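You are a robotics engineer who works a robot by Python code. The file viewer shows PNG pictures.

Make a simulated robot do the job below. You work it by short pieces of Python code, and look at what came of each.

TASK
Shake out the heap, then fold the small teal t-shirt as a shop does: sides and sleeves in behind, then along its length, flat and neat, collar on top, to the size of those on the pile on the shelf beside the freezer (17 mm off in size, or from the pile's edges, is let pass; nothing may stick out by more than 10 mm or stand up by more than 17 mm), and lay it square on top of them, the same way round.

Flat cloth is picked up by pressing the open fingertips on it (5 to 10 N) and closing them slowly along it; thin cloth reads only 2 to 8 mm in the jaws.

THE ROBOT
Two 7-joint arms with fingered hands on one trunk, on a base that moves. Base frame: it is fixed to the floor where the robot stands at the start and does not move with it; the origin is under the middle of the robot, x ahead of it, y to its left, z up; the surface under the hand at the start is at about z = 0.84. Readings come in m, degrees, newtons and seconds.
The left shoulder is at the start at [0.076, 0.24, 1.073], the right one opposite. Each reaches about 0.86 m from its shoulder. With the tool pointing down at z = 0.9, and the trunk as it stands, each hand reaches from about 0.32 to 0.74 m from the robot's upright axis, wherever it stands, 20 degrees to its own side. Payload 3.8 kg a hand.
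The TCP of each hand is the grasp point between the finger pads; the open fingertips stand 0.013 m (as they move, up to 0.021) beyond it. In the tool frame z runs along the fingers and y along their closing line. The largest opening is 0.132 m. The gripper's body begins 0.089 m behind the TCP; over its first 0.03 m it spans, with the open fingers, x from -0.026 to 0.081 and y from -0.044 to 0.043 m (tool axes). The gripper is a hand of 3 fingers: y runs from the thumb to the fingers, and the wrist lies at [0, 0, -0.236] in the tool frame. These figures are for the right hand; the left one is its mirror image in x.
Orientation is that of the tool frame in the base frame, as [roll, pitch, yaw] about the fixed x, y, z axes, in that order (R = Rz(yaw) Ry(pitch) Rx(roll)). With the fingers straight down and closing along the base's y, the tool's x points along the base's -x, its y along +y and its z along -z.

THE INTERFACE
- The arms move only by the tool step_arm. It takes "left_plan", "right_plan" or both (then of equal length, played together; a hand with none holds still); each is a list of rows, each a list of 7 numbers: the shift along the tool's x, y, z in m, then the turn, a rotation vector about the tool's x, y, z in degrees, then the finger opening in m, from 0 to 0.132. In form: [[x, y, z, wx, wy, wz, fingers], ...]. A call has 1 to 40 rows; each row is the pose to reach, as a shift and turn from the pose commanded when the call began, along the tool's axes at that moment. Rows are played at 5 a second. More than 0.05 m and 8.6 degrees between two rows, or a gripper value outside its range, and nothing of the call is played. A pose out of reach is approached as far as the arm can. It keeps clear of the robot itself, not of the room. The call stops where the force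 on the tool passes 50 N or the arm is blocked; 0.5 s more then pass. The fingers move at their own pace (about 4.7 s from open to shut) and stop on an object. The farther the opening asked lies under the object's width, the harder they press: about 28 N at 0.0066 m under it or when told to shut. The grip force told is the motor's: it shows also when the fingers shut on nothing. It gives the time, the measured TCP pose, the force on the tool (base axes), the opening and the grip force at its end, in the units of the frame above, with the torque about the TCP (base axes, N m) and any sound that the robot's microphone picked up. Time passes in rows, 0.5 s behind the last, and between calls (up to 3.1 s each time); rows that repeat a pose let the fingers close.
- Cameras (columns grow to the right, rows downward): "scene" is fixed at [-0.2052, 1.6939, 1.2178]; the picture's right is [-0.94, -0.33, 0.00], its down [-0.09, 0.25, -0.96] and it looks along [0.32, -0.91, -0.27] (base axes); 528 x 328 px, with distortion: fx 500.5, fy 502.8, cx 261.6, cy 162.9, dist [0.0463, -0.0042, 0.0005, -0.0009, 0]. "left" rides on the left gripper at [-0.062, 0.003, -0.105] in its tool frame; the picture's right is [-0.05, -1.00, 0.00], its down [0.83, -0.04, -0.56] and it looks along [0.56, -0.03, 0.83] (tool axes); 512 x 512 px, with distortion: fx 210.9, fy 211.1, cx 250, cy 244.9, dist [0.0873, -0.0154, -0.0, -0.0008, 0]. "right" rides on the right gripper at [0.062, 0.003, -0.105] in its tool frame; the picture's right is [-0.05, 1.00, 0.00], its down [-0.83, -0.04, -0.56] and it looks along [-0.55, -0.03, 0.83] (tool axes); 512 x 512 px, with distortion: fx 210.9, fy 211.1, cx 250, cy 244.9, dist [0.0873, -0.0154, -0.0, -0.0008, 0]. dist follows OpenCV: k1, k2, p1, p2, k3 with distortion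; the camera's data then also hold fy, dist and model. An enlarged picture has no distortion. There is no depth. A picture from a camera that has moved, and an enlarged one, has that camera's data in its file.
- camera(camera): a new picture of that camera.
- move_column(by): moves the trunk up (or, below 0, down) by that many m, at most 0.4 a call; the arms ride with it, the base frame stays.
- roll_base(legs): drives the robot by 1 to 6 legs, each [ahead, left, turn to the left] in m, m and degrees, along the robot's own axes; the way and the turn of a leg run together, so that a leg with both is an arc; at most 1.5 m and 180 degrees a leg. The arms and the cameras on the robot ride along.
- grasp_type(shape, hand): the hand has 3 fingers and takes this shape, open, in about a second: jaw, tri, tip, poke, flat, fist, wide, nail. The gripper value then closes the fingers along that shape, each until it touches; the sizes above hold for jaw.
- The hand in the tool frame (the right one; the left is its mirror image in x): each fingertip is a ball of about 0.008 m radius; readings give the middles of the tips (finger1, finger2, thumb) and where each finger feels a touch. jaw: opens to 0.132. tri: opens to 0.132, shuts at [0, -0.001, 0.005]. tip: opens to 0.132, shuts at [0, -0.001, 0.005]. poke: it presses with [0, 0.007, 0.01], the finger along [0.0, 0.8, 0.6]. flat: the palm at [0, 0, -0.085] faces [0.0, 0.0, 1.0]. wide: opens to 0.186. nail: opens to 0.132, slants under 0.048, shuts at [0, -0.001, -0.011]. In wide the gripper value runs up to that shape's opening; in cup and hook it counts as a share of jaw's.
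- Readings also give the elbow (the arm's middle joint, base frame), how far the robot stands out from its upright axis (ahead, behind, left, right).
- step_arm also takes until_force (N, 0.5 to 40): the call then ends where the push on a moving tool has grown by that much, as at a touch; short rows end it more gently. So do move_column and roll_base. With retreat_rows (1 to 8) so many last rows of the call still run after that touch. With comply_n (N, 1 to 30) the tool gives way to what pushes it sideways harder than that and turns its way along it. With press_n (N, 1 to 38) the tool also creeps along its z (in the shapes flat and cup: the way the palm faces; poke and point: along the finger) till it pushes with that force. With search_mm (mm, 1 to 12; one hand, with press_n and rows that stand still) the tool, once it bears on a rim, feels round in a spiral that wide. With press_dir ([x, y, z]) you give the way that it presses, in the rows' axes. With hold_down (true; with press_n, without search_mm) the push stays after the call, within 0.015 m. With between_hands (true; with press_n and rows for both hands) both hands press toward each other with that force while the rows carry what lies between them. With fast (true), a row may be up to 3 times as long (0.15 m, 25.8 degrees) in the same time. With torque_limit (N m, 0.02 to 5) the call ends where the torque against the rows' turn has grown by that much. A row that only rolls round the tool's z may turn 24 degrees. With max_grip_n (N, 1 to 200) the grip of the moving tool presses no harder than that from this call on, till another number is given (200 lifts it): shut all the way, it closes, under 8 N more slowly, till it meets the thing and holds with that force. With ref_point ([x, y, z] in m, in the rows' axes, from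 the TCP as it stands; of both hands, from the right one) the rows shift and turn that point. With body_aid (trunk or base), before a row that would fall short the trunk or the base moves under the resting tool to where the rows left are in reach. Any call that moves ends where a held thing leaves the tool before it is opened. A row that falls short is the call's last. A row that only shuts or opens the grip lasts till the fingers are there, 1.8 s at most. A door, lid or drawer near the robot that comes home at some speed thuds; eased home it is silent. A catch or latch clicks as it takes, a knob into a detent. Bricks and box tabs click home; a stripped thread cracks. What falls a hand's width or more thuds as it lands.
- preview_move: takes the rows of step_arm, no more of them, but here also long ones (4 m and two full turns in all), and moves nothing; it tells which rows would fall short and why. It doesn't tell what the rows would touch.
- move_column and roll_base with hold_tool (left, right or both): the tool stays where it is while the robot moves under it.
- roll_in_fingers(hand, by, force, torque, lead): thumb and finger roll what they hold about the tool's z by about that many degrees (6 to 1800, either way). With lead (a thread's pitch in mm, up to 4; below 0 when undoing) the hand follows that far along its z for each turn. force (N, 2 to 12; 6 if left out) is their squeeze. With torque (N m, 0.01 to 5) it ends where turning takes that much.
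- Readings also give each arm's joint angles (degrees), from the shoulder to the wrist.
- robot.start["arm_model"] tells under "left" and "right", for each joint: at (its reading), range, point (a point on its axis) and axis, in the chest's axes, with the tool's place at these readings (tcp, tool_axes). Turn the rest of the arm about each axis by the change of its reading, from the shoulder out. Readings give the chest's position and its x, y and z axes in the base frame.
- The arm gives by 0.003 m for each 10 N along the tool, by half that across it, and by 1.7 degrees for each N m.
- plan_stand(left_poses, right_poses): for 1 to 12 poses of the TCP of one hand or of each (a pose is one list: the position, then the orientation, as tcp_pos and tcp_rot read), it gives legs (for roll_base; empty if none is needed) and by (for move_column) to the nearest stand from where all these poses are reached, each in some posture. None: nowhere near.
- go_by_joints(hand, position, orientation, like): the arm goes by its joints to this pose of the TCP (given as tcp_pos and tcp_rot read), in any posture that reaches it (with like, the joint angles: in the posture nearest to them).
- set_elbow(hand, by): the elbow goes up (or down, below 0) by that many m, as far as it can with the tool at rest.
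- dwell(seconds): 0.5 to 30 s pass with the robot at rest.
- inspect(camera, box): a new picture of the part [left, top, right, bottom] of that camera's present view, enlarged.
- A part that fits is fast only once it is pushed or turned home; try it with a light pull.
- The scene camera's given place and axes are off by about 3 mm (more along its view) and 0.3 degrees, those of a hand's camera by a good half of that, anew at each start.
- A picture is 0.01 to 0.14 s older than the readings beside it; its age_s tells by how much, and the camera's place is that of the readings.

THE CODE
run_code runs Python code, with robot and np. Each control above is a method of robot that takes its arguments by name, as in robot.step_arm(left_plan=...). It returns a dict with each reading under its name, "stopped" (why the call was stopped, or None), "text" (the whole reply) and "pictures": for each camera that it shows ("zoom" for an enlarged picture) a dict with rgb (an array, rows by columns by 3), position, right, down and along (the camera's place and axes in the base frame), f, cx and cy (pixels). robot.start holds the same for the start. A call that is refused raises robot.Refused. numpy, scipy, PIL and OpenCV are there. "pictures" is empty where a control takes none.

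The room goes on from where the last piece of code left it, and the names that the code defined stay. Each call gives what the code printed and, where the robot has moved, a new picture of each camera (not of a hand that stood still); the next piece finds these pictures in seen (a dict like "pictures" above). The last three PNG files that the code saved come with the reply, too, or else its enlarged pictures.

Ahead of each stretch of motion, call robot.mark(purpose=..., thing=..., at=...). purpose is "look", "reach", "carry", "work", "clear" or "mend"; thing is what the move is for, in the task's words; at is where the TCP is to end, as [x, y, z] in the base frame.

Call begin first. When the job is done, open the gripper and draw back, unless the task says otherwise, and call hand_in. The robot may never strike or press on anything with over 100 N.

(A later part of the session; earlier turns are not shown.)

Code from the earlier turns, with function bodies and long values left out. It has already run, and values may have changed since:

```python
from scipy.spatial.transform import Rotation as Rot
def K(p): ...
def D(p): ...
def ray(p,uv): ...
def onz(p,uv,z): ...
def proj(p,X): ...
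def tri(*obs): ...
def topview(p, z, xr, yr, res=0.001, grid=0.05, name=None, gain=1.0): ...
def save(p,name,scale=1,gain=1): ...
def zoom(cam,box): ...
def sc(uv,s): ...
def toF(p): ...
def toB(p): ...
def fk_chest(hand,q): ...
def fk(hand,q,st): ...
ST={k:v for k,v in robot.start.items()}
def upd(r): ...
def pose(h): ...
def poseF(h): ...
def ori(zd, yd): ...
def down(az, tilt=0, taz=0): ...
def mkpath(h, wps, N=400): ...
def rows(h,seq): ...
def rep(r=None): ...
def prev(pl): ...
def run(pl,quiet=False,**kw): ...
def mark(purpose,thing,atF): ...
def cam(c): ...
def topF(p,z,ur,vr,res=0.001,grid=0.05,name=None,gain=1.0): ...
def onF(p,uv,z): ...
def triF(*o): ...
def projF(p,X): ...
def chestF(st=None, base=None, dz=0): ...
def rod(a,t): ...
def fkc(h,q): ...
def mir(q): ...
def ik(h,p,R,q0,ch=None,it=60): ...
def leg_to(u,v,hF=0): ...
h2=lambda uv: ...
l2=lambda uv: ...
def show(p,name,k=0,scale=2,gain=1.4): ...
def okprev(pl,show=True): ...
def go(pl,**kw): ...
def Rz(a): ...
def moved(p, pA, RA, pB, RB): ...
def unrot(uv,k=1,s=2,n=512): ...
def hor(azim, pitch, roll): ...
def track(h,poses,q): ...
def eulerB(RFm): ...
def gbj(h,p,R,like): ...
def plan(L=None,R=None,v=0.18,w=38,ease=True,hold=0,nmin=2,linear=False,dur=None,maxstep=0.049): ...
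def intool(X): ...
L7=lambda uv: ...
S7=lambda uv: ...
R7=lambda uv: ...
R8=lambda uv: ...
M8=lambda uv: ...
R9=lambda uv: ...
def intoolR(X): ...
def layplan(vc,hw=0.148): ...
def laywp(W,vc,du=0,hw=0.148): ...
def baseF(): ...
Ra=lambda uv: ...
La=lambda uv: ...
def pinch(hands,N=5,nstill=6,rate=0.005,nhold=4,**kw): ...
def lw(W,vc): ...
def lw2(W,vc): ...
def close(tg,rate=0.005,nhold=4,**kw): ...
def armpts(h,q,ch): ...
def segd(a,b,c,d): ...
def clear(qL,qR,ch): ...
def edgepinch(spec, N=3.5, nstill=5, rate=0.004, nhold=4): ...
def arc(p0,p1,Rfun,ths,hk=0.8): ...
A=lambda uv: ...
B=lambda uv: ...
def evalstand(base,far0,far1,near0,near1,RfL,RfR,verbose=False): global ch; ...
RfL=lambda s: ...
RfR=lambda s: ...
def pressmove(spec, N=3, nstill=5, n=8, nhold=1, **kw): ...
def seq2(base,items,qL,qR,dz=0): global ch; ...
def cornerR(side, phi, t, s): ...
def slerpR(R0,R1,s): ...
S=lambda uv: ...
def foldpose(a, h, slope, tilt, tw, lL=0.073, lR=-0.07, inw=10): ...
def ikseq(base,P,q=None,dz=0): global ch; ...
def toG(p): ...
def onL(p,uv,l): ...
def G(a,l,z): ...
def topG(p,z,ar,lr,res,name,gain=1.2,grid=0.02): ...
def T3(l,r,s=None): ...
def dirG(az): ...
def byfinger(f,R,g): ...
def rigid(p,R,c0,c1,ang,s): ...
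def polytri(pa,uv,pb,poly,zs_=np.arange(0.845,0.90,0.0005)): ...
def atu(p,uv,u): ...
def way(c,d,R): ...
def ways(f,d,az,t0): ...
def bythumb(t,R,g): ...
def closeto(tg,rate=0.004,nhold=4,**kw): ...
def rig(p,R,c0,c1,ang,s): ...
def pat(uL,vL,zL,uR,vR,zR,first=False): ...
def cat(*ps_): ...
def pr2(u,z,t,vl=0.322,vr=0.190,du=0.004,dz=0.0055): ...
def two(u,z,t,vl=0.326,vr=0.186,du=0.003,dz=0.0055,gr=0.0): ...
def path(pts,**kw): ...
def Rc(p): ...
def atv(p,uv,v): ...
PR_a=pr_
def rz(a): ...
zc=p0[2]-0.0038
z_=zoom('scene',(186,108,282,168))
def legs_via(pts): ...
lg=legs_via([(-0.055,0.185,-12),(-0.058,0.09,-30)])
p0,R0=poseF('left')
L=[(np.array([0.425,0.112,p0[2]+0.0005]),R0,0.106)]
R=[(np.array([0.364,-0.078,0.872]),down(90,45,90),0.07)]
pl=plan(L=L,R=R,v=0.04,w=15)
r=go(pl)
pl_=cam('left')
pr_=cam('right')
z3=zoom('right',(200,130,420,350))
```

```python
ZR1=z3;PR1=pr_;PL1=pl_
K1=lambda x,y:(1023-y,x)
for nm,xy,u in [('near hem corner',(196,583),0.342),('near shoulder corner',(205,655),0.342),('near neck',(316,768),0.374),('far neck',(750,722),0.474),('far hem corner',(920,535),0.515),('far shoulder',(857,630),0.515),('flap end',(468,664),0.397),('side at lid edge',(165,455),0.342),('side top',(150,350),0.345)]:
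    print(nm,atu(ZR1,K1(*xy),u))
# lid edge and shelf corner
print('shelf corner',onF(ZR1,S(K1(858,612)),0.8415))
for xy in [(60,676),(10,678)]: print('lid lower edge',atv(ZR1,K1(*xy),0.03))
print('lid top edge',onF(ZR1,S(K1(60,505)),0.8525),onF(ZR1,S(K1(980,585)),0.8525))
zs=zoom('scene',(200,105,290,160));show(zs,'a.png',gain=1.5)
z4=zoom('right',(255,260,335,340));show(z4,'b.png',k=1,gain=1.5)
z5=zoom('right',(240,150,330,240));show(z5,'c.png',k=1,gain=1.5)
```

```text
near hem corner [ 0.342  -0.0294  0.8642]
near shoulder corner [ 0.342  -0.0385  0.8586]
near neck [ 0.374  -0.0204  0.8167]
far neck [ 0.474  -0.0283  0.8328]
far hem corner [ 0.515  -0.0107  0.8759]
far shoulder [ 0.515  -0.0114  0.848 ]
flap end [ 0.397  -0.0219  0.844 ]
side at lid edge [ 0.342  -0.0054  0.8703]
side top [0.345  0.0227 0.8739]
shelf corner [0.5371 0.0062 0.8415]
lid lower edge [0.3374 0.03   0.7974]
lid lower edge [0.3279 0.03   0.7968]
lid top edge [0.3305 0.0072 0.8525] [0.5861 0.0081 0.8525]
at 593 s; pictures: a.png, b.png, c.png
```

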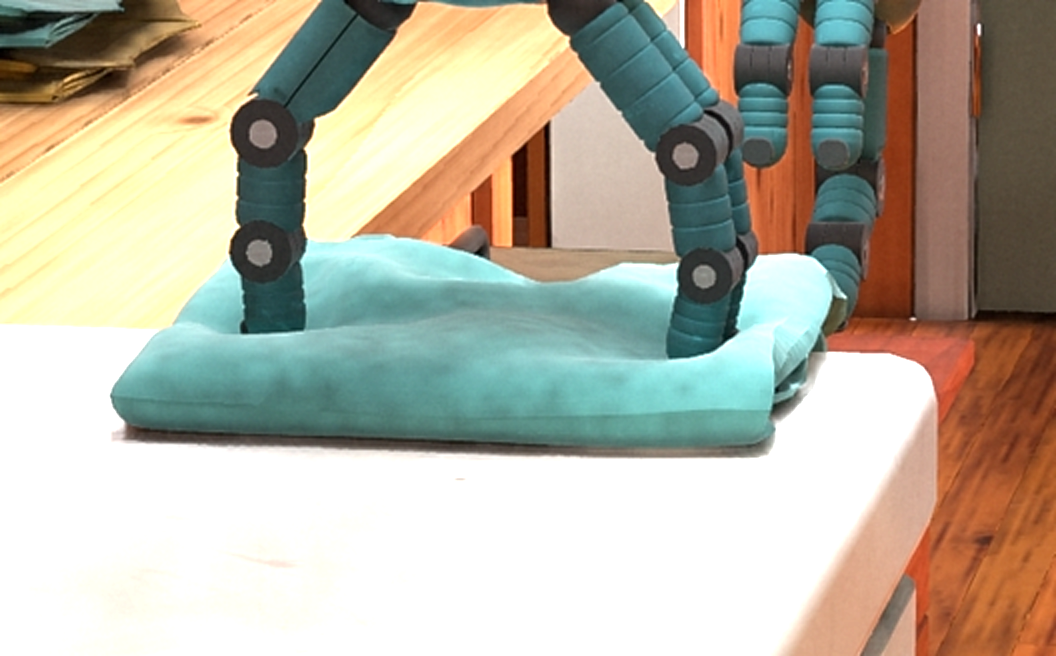

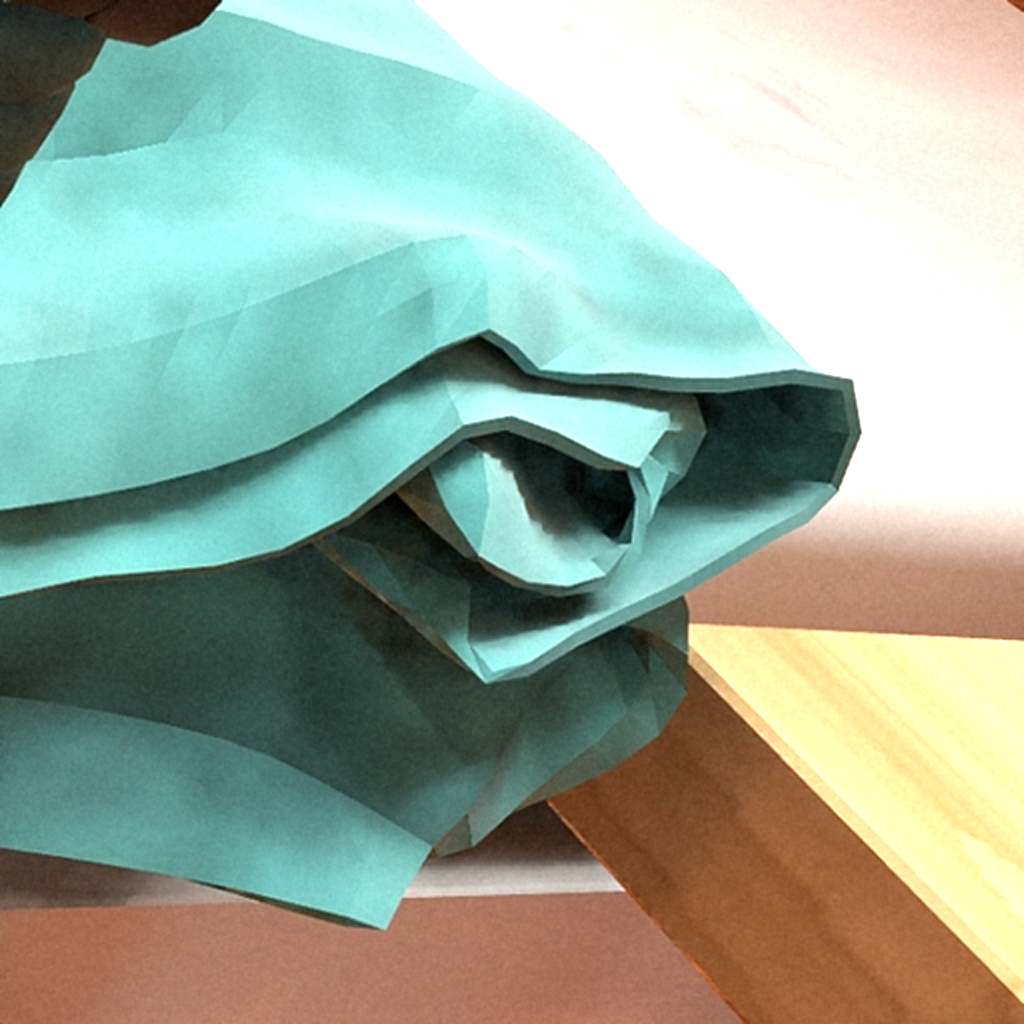

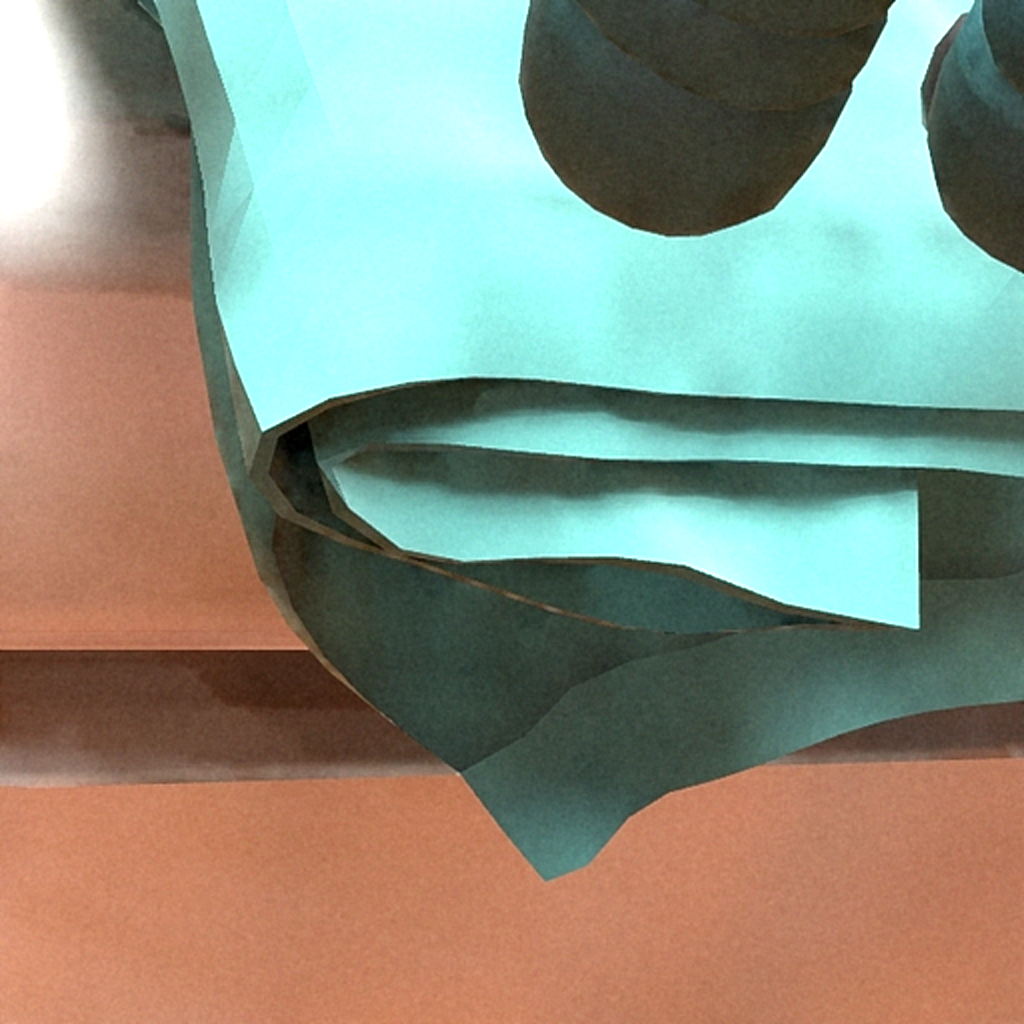

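```python
def rayvz(p,uv):
    a=toF(p['position']);b=onF(p,S(uv),0.80);return a,b-a
def xvz(pa,uva,pb,uvb):
    a,da=rayvz(pa,uva);b,db=rayvz(pb,uvb)
    t=np.linalg.solve(np.array([da[1:],-db[1:]]).T,(b-a)[1:]);return a+t[0]*da,b+t[1]*db
print('lid lower edge',xvz(PR_a,(556,330),ZR1,K1(100,675)))
print('light/grey line',xvz(PR_a,(603,300),ZR1,K1(60,508)))
print('shelf corner',triF((PR_a,S((559,579))),(ZR1,S(K1(858,612)))))
print('lid far corner',triF((PR_a,S((580,765))),(PR1,S(K1(802,443)))))
# near hem corner / shoulder with the scene view
for xy,uvs in [((196,583),(838,290)),((205,655),(843,312))]:
    print(triF((ZR1,S(K1(*xy))),(zs,S(uvs))))
for u in (0.342,0.347,0.352,0.357): print(u,atu(ZR1,K1(196,583),u),atu(ZR1,K1(205,655),u),atu(ZR1,K1(316,768),u+0.032))
print('far hem',triF((ZR1,S(K1(918,520))),(PL1,S((696,698)))))
print('left cam lid edge',onF(PL1,S((960,608)),0.842),onF(PL1,S((960,632)),0.836))
print(atv(zs,(825,350),0.035),atv(zs,(845,305),-0.01),atv(zs,(775,420),0.175),atv(zs,(112,400),0.175))
```

```text
lid lower edge (array([0.3644, 0.0328, 0.7953]), array([0.346 , 0.0328, 0.7953]))
light/grey line (array([0.3426, 0.0328, 0.8363]), array([0.3352, 0.0328, 0.8363]))
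shelf corner (array([0.5281, 0.0023, 0.8449]), [0.0018, 0.0018])
lid far corner (array([0.8649, 0.0459, 0.8369]), [0.0025, 0.0025])
(array([ 0.3456, -0.0199,  0.8578]), [0.0005, 0.0005])
(array([ 0.3457, -0.0277,  0.8498]), [0.0002, 0.0002])
0.342 [ 0.342  -0.0294  0.8642] [ 0.342  -0.0385  0.8586] [ 0.374  -0.0204  0.8167]
0.347 [ 0.347  -0.0145  0.8539] [ 0.347  -0.0247  0.8476] [ 0.379  -0.0114  0.8077]
0.352 [0.352  0.0004 0.8435] [ 0.352  -0.011   0.8365] [ 0.384  -0.0025  0.7986]
0.357 [0.357  0.0153 0.8331] [0.357  0.0028 0.8254] [0.389  0.0065 0.7895]
far hem (array([ 0.5164, -0.0041,  0.8731]), [0.0047, 0.0047])
left cam lid edge [0.6255 0.0299 0.842 ] [0.6437 0.0075 0.836 ]
[0.3419 0.035  0.8515] [ 0.3424 -0.01    0.8556] [0.3352 0.175  0.8625] [0.5193 0.175  0.8613]
at 593 s; pictures: none, as the robot has not moved
```

```python
b0=tuple(baseF())
for base in [b0,(-0.06,-0.05,-25),(-0.04,-0.15,-15)]:
  print('BASE',base)
  for tl,az in [(55,90),(65,90),(65,75),(70,65)]:
    print(' tilt',tl,'az',az)
    Rg=(np.array([0.372,0.02,0.85]),down(az,70,az))
    qs=(np.array([131.,36,-119,73,-64,99,-9]),np.array(ST['right_joint angles']))
    ikseq(base,[((np.array([0.49,-0.04,0.85]),down(az,tl,az)),Rg),((np.array([0.49,0.025,0.85]),down(az,tl,az)),Rg)],q=qs)
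```

```text
BASE (np.float64(-0.06088251991032624), np.float64(0.09227290376577908), np.float64(-29.6))
 tilt 55 az 90
[ 0.49 -0.04  0.85] [ 123.    8. -141.   31.  -52.  114.  -29.] 0.0 0.0 [0.372 0.02  0.85 ] [ 85.  33. -63.  84. 132. -56. -77.] 0.0 0.0 cl 0.117
[0.49  0.025 0.85 ] [ 128.   25. -129.   61.  -61.  107.  -15.] 0.0 0.0 [0.372 0.02  0.85 ] [ 78.  28. -50.  84. 119. -64. -71.] 0.0 0.0 cl 0.118
 tilt 65 az 90
[ 0.49 -0.04  0.85] [ 125.    7. -146.   37.  -50.  114.  -28.] 0.018 3.9 [0.372 0.02  0.85 ] [ 85.  33. -63.  84. 132. -56. -77.] 0.0 0.0 cl 0.093
[0.49  0.025 0.85 ] [ 125.   17. -138.   50.  -58.  114.  -21.] 0.0 0.0 [0.372 0.02  0.85 ] [ 78.  28. -50.  84. 119. -64. -71.] 0.0 0.0 cl 0.115
 tilt 65 az 75
[ 0.49 -0.04  0.85] [ 124.    7. -136.   41.  -67.  114.  -32.] 0.0 0.0 [0.372 0.02  0.85 ] [ 83.  40. -66.  99. 122. -35. -61.] 0.0 0.0 cl 0.108
[0.49  0.025 0.85 ] [ 129.   20. -133.   67.  -69.  108.  -19.] 0.0 0.0 [0.372 0.02  0.85 ] [ 77.  37. -58.  99. 113. -41. -57.] 0.0 0.0 cl 0.114
 tilt 70 az 65
[ 0.49 -0.04  0.85] [ 125.    7. -134.   52.  -76.  112.  -30.] 0.0 0.0 [0.372 0.02  0.85 ] [ 88.  45. -76. 108. 109. -17. -43.] 0.0 0.0 cl 0.107
[0.49  0.025 0.85 ] [ 130.   18. -134.   74.  -75.  107.  -19.] 0.0 0.0 [0.372 0.02  0.85 ] [ 82.  43. -69. 108. 101. -22. -38.] 0.0 0.0 cl 0.104
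BASE (-0.06, -0.05, -25)
 tilt 55 az 90
[ 0.49 -0.04  0.85] [ 130.   32. -127.   75.  -66.  104.  -12.] 0.0 0.0 [0.372 0.02  0.85 ] [ 88.  23. -68.  87. 121. -40. -63.] 0.0 0.0 cl 0.118
[0.49  0.025 0.85 ] [ 130.   44. -127.   88.  -72.  102.   -8.] 0.0 0.0 [0.372 0.02  0.85 ] [ 83.  21. -61.  87. 112. -46. -59.] 0.0 0.0 cl 0.118
 tilt 65 az 90
[ 0.49 -0.04  0.85] [ 127.   25. -133.   67.  -64.  110.  -15.] 0.0 0.0 [0.372 0.02  0.85 ] [ 88.  23. -68.  87. 121. -40. -63.] 0.0 0.0 cl 0.114
[0.49  0.025 0.85 ] [ 129.   35. -133.   82.  -69.  106.  -10.] 0.0 0.0 [0.372 0.02  0.85 ] [ 83.  21. -61.  87. 112. -46. -59.] 0.0 0.0 cl 0.118
 tilt 65 az 75
[ 0.49 -0.04  0.85] [ 131.   26. -132.   81.  -74.  105.  -14.] 0.0 0.0 [0.372 0.02  0.85 ] [ 99.  30. -87. 102. 104.  -9. -32.] 0.0 0.0 cl 0.126
[0.49  0.025 0.85 ] [ 131.   37. -132.   95.  -79.  103.   -9.] 0.0 0.0 [0.372 0.02  0.85 ] [ 94.  30. -81. 102.  95. -14. -27.] 0.0 0.0 cl 0.114
 tilt 70 az 65
[ 0.49 -0.04  0.85] [ 132.   23. -134.   88.  -80.  104.  -13.] 0.0 0.0 [0.372 0.02  0.85 ] [ 119.   27. -109.  109.  137.   21.  -46.] 0.0 0.0 cl 0.123
[0.49  0.025 0.85 ] [ 132.   33. -135.  101.  -85.  103.   -7.] 0.0 0.0 [0.372 0.02  0.85 ] [ 122.   26. -113.  109.  133.   24.  -39.] 0.0 0.0 cl 0.106
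BASE (-0.04, -0.15, -15)
 tilt 55 az 90
[ 0.49 -0.04  0.85] [ 132.   34. -126.   86.  -73.  101.  -10.] 0.0 0.0 [0.372 0.02  0.85 ] [ 93.  24. -77.  95. 108. -21. -43.] 0.0 0.0 cl 0.118
[0.49  0.025 0.85 ] [ 131.   45. -127.   96.  -79.  101.   -9.] 0.0 0.0 [0.372 0.02  0.85 ] [ 88.  22. -71.  95. 100. -27. -40.] 0.0 0.0 cl 0.118
 tilt 65 az 90
[ 0.49 -0.04  0.85] [ 131.   26. -132.   80.  -70.  106.  -12.] 0.0 0.0 [0.372 0.02  0.85 ] [ 93.  24. -77.  95. 108. -21. -43.] 0.0 0.0 cl 0.118
[0.49  0.025 0.85 ] [ 130.   37. -132.   91.  -77.  104.   -9.] 0.0 0.0 [0.372 0.02  0.85 ] [ 88.  22. -71.  95. 100. -27. -40.] 0.0 0.0 cl 0.118
 tilt 65 az 75
[ 0.49 -0.04  0.85] [ 133.   28. -131.   93.  -80.  102.  -11.] 0.0 0.0 [0.372 0.02  0.85 ] [ 121.   22. -110.  106.  139.   23.  -45.] 0.0 0.0 cl 0.119
[0.49  0.025 0.85 ] [ 132.   38. -132.  104.  -87.  102.   -8.] 0.0 0.0 [0.372 0.02  0.85 ] [ 124.   21. -113.  106.  135.   26.  -38.] 0.0 0.0 cl 0.114
 tilt 70 az 65
[ 0.49 -0.04  0.85] [ 134.   25. -133.  100.  -86.  102.   -9.] 0.0 0.0 [0.372 0.02  0.85 ] [ 126.   18. -115.  111.  155.   39.  -50.] 0.0 0.0 cl 0.113
[0.49  0.025 0.85 ] [ 133.   35. -135.  110.  -94.  102.   -5.] 0.0 0.0 [0.372 0.02  0.85 ] [ 130.   16. -118.  111.  152.   41.  -44.] 0.0 0.0 cl 0.106
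at 593 s; pictures: none, as the robot has not moved
```

```python
def shirtR(tilt,axaz,yaw=0.0):
    # tool orientation for a clamp whose cloth axis leans by tilt (deg from straight down) toward the fingers' side; axaz = azimuth of tool y when hanging
    R=down(axaz,tilt,axaz) if tilt>=0 else down(axaz,-tilt,axaz+180)
    return R@Rot.from_euler('y',yaw,degrees=True).as_matrix()
Rt=shirtR(70,90,-35);print(Rt.round(2), np.degrees(np.arctan2(Rt[1,2],Rt[0,2])))
def pair(c,tilt,axaz,half=0.06,yR=-35,yL=0,g=0.0):
    s=np.array([np.cos(np.radians(axaz-90)),np.sin(np.radians(axaz-90)),0]);c=np.array(c,float)
    return (c+half*s,shirtR(tilt,axaz,yL),g),(c-half*s,shirtR(tilt,axaz,yR),g)
qs=(np.array([131.,36,-119,73,-64,99,-9]),np.array(ST['right_joint angles']))
print('grasp here');q=ikseq(b0,[pair((0.435,0.022,0.86),60,90)],q=qs)
for base in [(-0.05,-0.10,-20)]:
    print(base)
    q=ikseq(base,[pair((0.435,0.022,0.86),60,90),pair((0.435,0.04,0.95),40,90),pair((0.435,0.08,1.05),10,90),pair((0.44,0.06,1.10),0,110),pair((0.45,-0.05,1.10),0,140),pair((0.45,-0.18,1.10),0,160)],q=q)
print('shelf')
q=ikseq((0.2,-0.467,0),[pair((0.70,-0.467,1.10),0,180),pair((0.86,-0.467,1.07),-10,180),pair((0.83,-0.467,1.03),-25,180),pair((0.77,-0.467,0.97),-45,180),pair((0.725,-0.467,0.90),-58,180),pair((0.65,-0.467,0.90),-58,180)],q=q)
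```

```text
[[-0.82  0.    0.57]
 [ 0.54  0.34  0.77]
 [-0.2   0.94 -0.28]] 53.308536083341195
grasp here
[0.495 0.022 0.86 ] [ 126.   21. -132.   54.  -61.  113.  -19.] 0.0 0.0 [0.375 0.022 0.86 ] [ 125.   41. -117.  119.  141.   25.  -64.] 0.0 0.0 cl 0.12
(-0.05, -0.1, -20)
[0.495 0.022 0.86 ] [ 132.   40. -130.   89.  -73.  104.  -10.] 0.0 0.0 [0.375 0.022 0.86 ] [ 158.   -2. -133.  115.  163.   56.  -30.] 0.0 0.0 cl 0.12
[0.495 0.04  0.95 ] [ 143.   63. -120.  102.  -74.  103.  -15.] 0.0 0.0 [0.375 0.04  0.95 ] [ 169.   10. -126.  110.  163.   20.  -37.] 0.026 8.3 cl 0.1
[0.495 0.08  1.05 ] [144.  91. -97. 104. -70. 107. -29.] 0.0 0.0 [0.375 0.08  1.05 ] [155.   4. -77.  82.  87. -75.  10.] 0.0 0.0 cl 0.12
[0.496 0.081 1.1  ] [144.  94. -89.  98. -65. 109. -13.] 0.0 0.0 [0.384 0.039 1.1  ] [147.  11. -64.  85.  83. -85. -19.] 0.0 0.0 cl 0.12
[ 0.489 -0.004  1.1  ] [146.  83. -91.  97. -61. 104.  26.] 0.0 0.0 [ 0.411 -0.096  1.1  ] [129.  36. -57.  99.  94. -77. -63.] 0.0 0.0 cl 0.12
[ 0.471 -0.124  1.1  ] [147.  65. -91.  90. -58. 100.  56.] 0.0 0.0 [ 0.429 -0.236  1.1  ] [ 118.   51.  -51.   91.  112.  -82. -107.] 0.0 0.0 cl 0.12
shelf
[ 0.7   -0.407  1.1  ] [147.  51. -90.  82. -57.  98.  63.] 0.0 0.0 [ 0.7   -0.527  1.1  ] [ 114.   65.  -50.   95.  119.  -85. -115.] 0.0 0.0 cl 0.12
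[ 0.86  -0.407  1.07 ] [141.  35. -94.  45. -69.  92.  39.] 0.0 0.0 [ 0.86  -0.527  1.07 ] [ 116.   49.  -53.   60.  107.  -84. -142.] 0.0 0.0 cl 0.12
[ 0.83  -0.407  1.03 ] [135.  50. -87.  85. -89.  80.  65.] 0.0 0.0 [ 0.83  -0.527  1.03 ] [ 104.   60.  -50.   91.   95.  -68. -133.] 0.0 0.0 cl 0.12
[ 0.77  -0.407  0.97 ] [ 129.   56.  -89.  120. -121.   80.   99.] 0.0 0.0 [ 0.77  -0.527  0.97 ] [  89.   70.  -51.  122.   62.  -50. -114.] 0.0 0.0 cl 0.12
[ 0.725 -0.407  0.9  ] [ 127.   47. -106.  133. -147.   91.  125.] 0.0 0.0 [ 0.725 -0.527  0.9  ] [  67.   67.  -48.  135.   24.  -49. -105.] 0.0 0.0 cl 0.12
[ 0.65  -0.407  0.9  ] [ 164.   18. -135.  143. -135.   74.  171.] 0.001 0.1 [ 0.65  -0.527  0.9  ] [  34.    5.   -3.  143.   28.  -87. -171.] 0.021 1.5 cl 0.117
at 593 s; pictures: none, as the robot has not moved
```

```python
p0,R0=poseF('left')
Rg_=shirtR(70,90,-33)
d_=Rg_[:,2].copy();d_[2]=0;d_/=np.linalg.norm(d_)
TH_R=np.array([0.374,0.019,0.798])
w1=bythumb(TH_R-0.062*d_,Rg_,0.095)
print(w1[0], 'fingers',w1[0]+Rg_@np.array([0,0.056,0.005]))
pl=plan(L=[(np.array([0.425,0.104,p0[2]]),R0,0.106)],R=[w1],v=0.08,w=25)
if okprev(pl):
    mark('reach','t-shirt open end, near corner',[0.374,0.022,0.86])
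    r=run(pl)
    pr_=cam('right');PR2=pr_;show(pr_,'a.png',k=1,gain=1.2)
    ZR2=zoom('right',(150,130,370,350));show(ZR2,'b.png',k=1,gain=1.3)
    zs=zoom('scene',(200,105,290,160));show(zs,'c.png',gain=1.5)
```

```text
[ 0.3365 -0.0162  0.8518] fingers [0.3392 0.0069 0.903 ]
11 rows: ['every row is in reach']
left F [0.4245 0.1043 0.8708] z [-0.01 -0.   -1.  ] y [-1.    0.02  0.01] w 0.1066 ff 0.0 f [-0.2, 0.4, 2.2] q [118.7, 88.2, -91.6, 127.2, -80.8, 76.7, 91.1]
right F [ 0.3365 -0.0158  0.8521] z [ 0.54  0.79 -0.29] y [-0.    0.34  0.94] w 0.0925 ff 0.1 f [-0.6, -0.7, 0.6] q [97.5, 55.8, -95.3, 122.0, 125.4, 9.0, -65.4]
stopped: None t 595.6
at 596 s; pictures: scene, right, left, a.png, b.png, c.png
```

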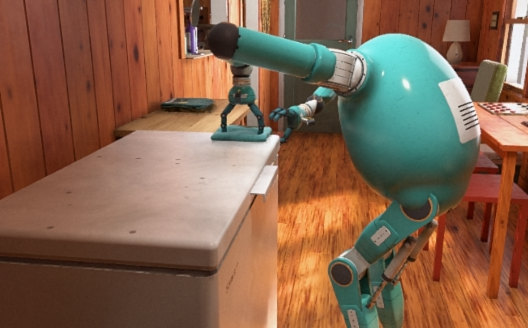

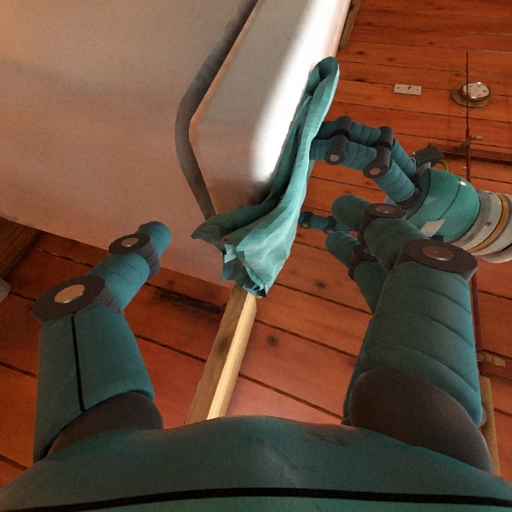

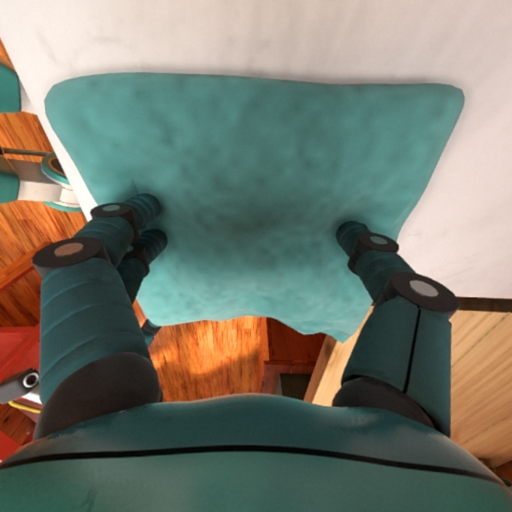

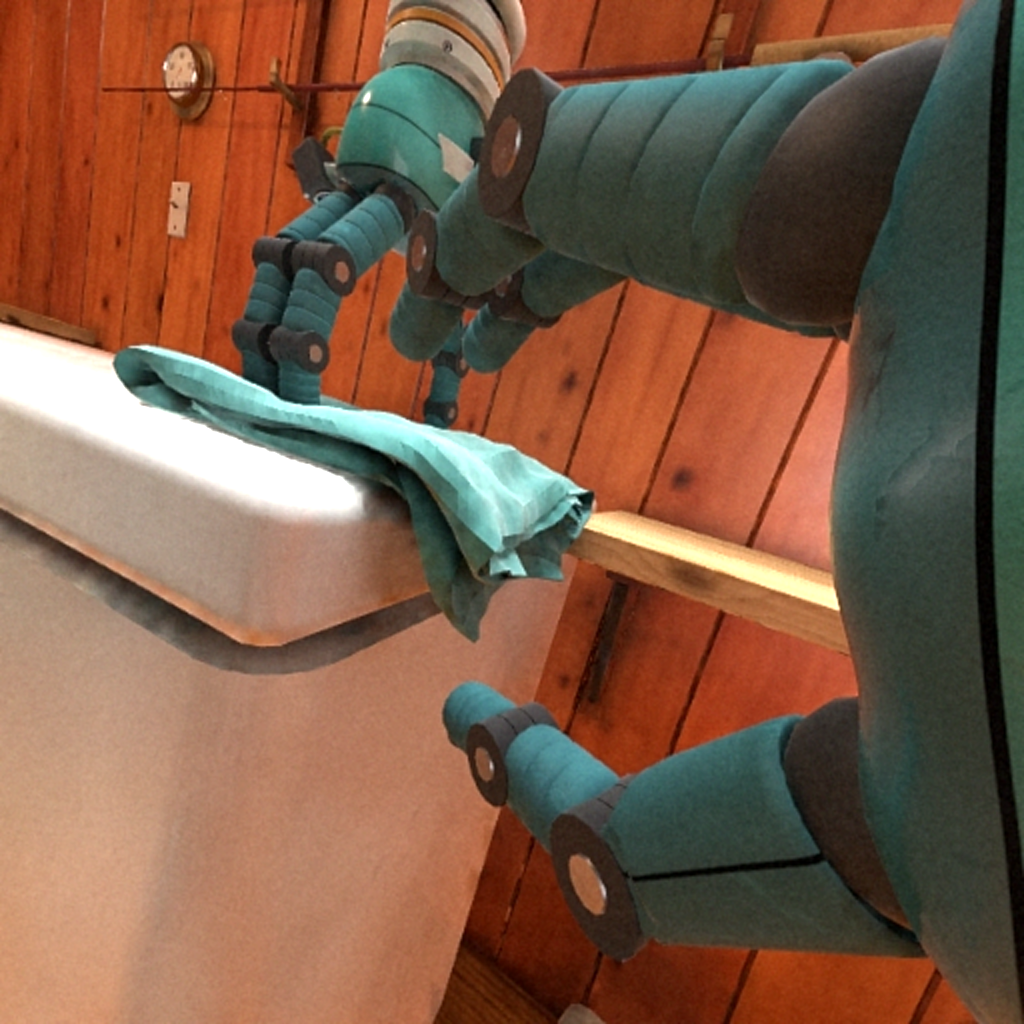

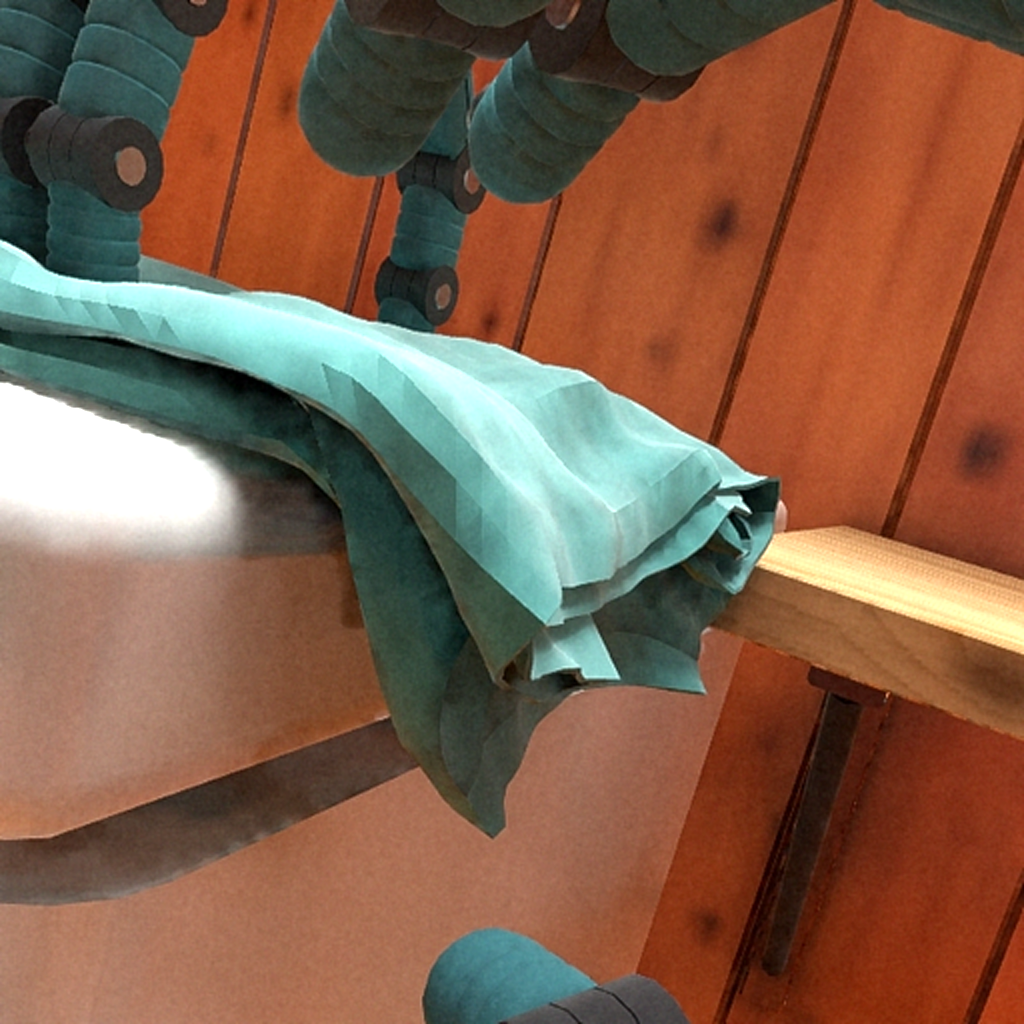

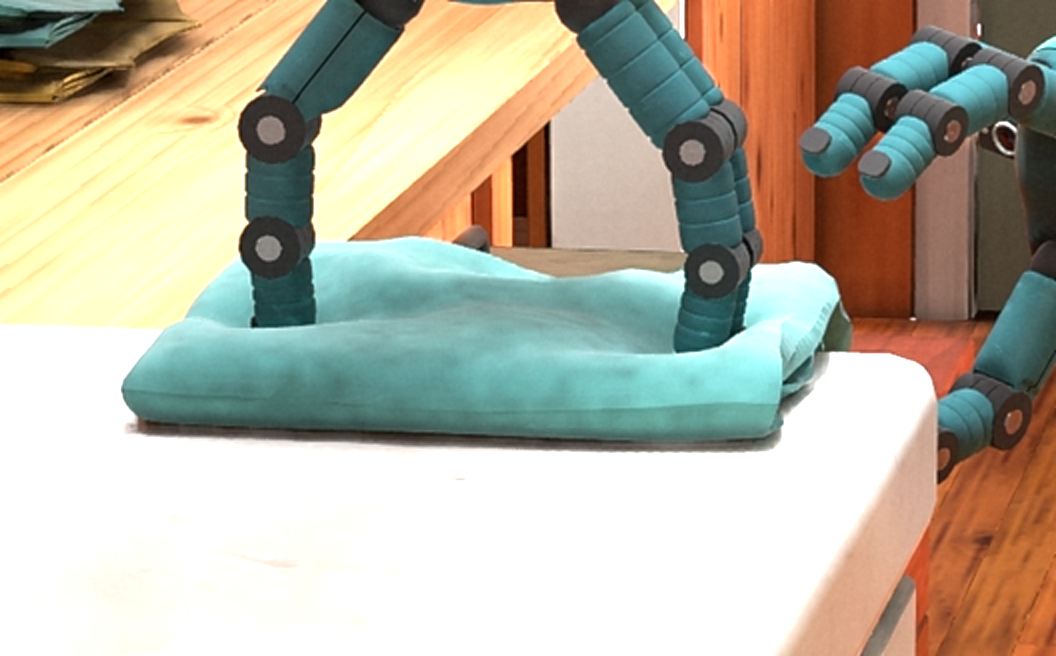

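```python
for nm,xy,u in [('bottom at lid edge',(338,500),0.345),('bottom mid',(360,610),0.345),('bottom low',(385,700),0.345),('bottom shoulder corner',(405,750),0.345),('shoulder 2',(440,770),0.345),('neck tip',(497,836),0.378),('hem corner',(550,622),0.343),('hem corner low',(497,680),0.345),('top at edge',(390,330),0.355),('top',(530,450),0.355),('far neck',(704,692),0.472),('far hem',(778,480),0.515),('far shoulder',(705,635),0.51)]:
    print(nm,atu(ZR2,K1(*xy),u))
for xy in [(200,778),(300,745),(385,718)]: print('lid lower edge',onF(ZR2,S(K1(*xy)),0.7953),atv(ZR2,K1(*xy),0.033))
print(atv(zs,(850,335),0.0),atv(zs,(840,290),0.0))
print(ST['right_fingertips'])
```

```text
bottom at lid edge [0.345  0.0109 0.8505]
bottom mid [0.345 0.003 0.837]
bottom low [ 0.345  -0.0044  0.8264]
bottom shoulder corner [ 0.345  -0.0094  0.821 ]
shoulder 2 [ 0.345  -0.0152  0.8206]
neck tip [ 0.378  -0.0143  0.7995]
hem corner [ 0.343  -0.025   0.8456]
hem corner low [ 0.345  -0.0195  0.8353]
top at edge [0.355  0.0161 0.8751]
top [ 0.355  -0.0107  0.8645]
far neck [ 0.472  -0.023   0.8125]
far hem [ 0.515  -0.0166  0.867 ]
far shoulder [ 0.51   -0.0115  0.8189]
lid lower edge [0.3579 0.0322 0.7953] [0.359  0.033  0.7947]
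lid lower edge [0.3848 0.0318 0.7953] [0.3868 0.033  0.7943]
lid lower edge [0.4142 0.0309 0.7953] [0.4181 0.033  0.7937]
[0.3395 0.     0.8487] [0.3426 0.     0.8622]
[[0.0128, 0.0556, 0.0049], [-0.0116, 0.0547, 0.0056], [-0.0007, -0.0561, 0.0048]]
at 596 s; pictures: none, as the robot has not moved
```

```python
wa=bythumb([0.352,-0.014,0.790],Rg_,0.10)
wb=bythumb([0.375,0.020,0.791],Rg_,0.10)
pl=plan(R=[wa,wb],v=0.06)
r=go(pl)
pr_=cam('right');show(pr_,'a.png',k=1,gain=1.2)
ZR3=zoom('right',(120,130,340,350));show(ZR3,'b.png',k=1,gain=1.5)
```

```text
left F [0.4246 0.1042 0.8706] z [-0. -0. -1.] y [-1.    0.02  0.  ] w 0.1051 ff 0.0 f [0.1, 0.4, 2.3] q [118.6, 88.1, -91.6, 127.2, -80.8, 76.6, 91.1]
right F [0.3727 0.0352 0.8473] z [ 0.54  0.79 -0.29] y [-0.    0.35  0.94] w 0.0984 ff 0.0 f [-0.4, -2.9, 0.6] q [105.1, 43.8, -100.9, 114.8, 131.6, 15.3, -65.3]
stopped: None t 598.3
at 598 s; pictures: scene, right, a.png, b.png
```

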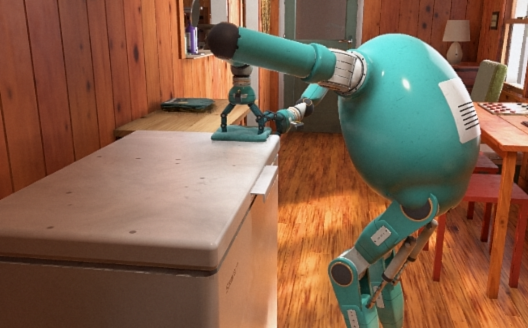

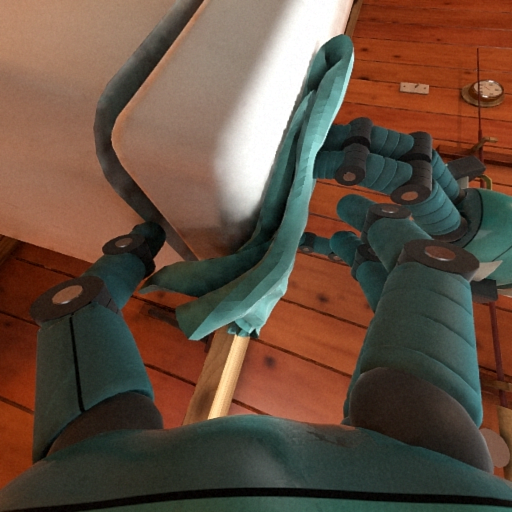

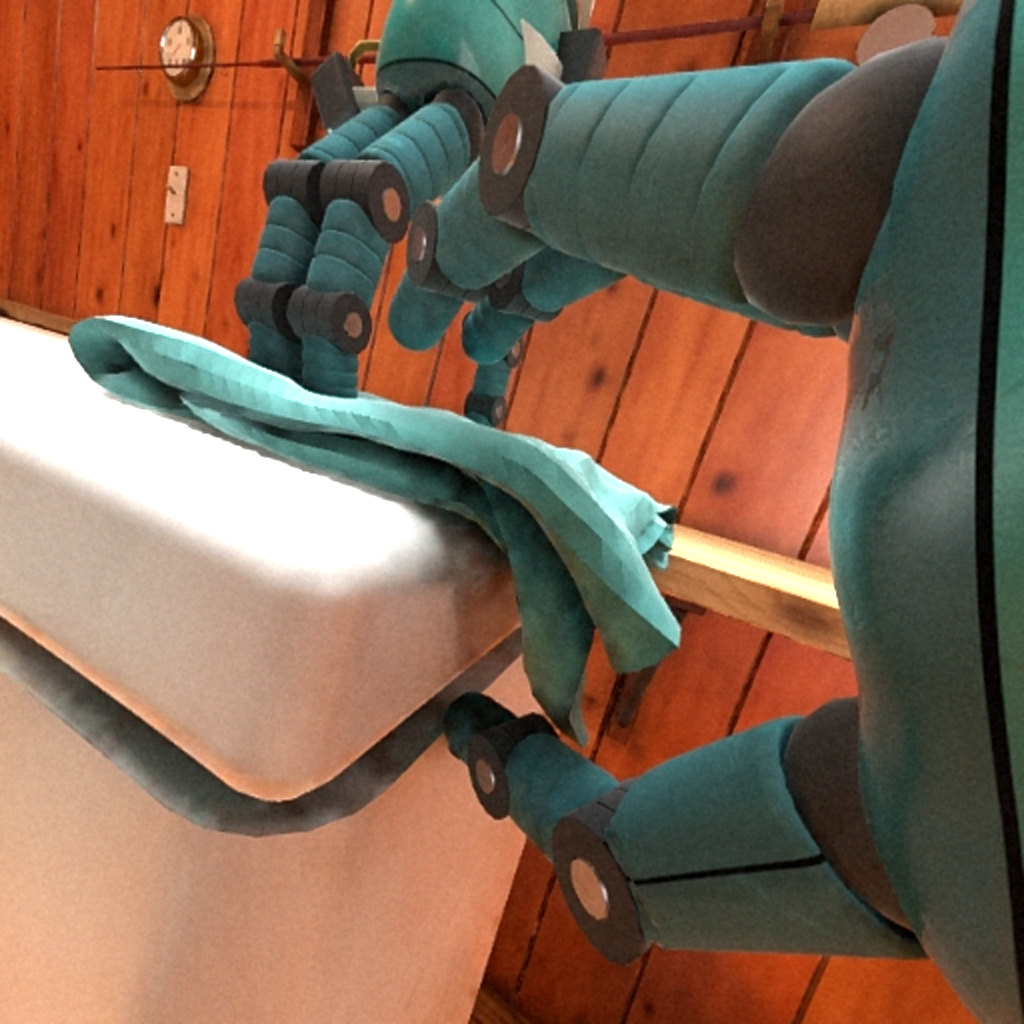

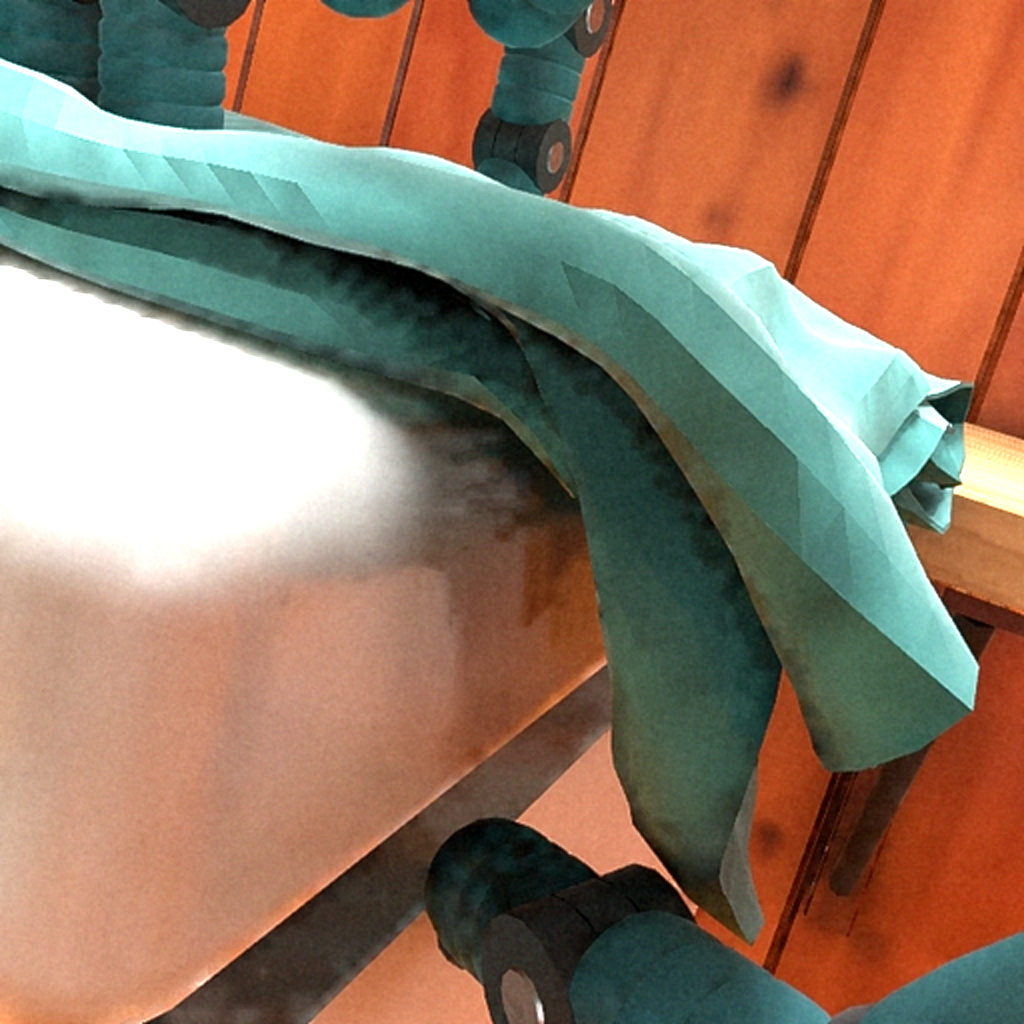

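```python
print({k:v for k,v in r.items() if 'touch' in k or 'fingertips' in k or 'torque' in k}); print(wb[0])
for nm,xy,u in [('bottom at lid edge',(575,490),0.345),('bottom mid',(608,650),0.345),('bottom low',(632,820),0.345),('shoulder corner',(690,900),0.345),('neck?',(752,940),0.378),('hem corner',(975,700),0.343),('hem low',(830,768),0.345),('thumb',(485,880),0.375)]:
    print(nm,atu(ZR3,K1(*xy),u))
print('neck',triF((ZR3,S(K1(752,940))),(ZR2,S(K1(497,836)))))
print('hem',triF((ZR3,S(K1(975,708))),(ZR2,S(K1(550,622)))))
print('hem low',triF((ZR3,S(K1(830,770))),(ZR2,S(K1(497,682)))))
print('shoulder',triF((ZR3,S(K1(632,822))),(ZR2,S(K1(405,750)))))
```

```text
{'left_ft_torque': [0.03, 0.03, 0.0], 'left_fingertips': [[-0.0124, 0.0616, 0.0046], [0.0124, 0.0613, 0.0053], [0.0009, -0.062, 0.0037]], 'right_ft_torque': [-0.14, -0.01, -0.03], 'right_fingertips': [[0.0116, 0.0578, 0.006], [-0.0116, 0.0583, 0.0058], [-0.0007, -0.0589, 0.0041]], 'right_touch': [None, None, [0.0054, -0.0619, 0.0118]]}
[0.3727 0.0367 0.8472]
bottom at lid edge [0.345  0.0118 0.8494]
bottom mid [0.345  0.0046 0.8372]
bottom low [ 0.345  -0.0019  0.8239]
shoulder corner [ 0.345  -0.0087  0.8198]
neck? [ 0.378  -0.0141  0.7994]
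hem corner [ 0.343  -0.0232  0.846 ]
hem low [ 0.345  -0.0155  0.8357]
thumb [0.375  0.018  0.7911]
neck (array([ 0.3784, -0.0141,  0.7992]), [0.0001, 0.0001])
hem (array([ 0.3464, -0.0238,  0.8446]), [0.0002, 0.0002])
hem low (array([ 0.355 , -0.0156,  0.8317]), [0.0001, 0.0001])
shoulder (array([0.3682, 0.0018, 0.8109]), [0.0001, 0.0001])
at 598 s; pictures: none, as the robot has not moved
```

```python
w1=bythumb([0.375,0.012,0.803],Rg_,0.084)
w2=bythumb([0.376,0.007,0.824],Rg_,0.062)
w3=bythumb([0.377,0.008,0.842],Rg_,0.044)
pl=plan(R=[w1,w2,w3],v=0.03,dur=[0.7,0.9,0.8])
r=go(pl,max_grip_n=10)
print(r.get('right_touch'))
pr_=cam('right');show(pr_,'a.png',k=1,gain=1.2)
ZR4=zoom('right',(140,130,360,350));show(ZR4,'b.png',k=1,gain=1.5)
```

```text
left F [0.4245 0.1044 0.8706] z [-0. -0. -1.] y [-1.    0.02  0.  ] w 0.104 ff 0.0 f [-0.1, 0.2, 2.1] q [118.6, 88.2, -91.6, 127.2, -80.8, 76.6, 91.1]
right F [0.3745 0.0165 0.8707] z [ 0.54  0.79 -0.29] y [-0.    0.34  0.94] w 0.0425 ff 0.1 f [-0.3, -1.0, -0.3] q [105.8, 48.2, -98.3, 116.5, 130.5, 11.5, -62.9]
stopped: None t 602.3
None
at 603 s; pictures: scene, right, a.png, b.png
```

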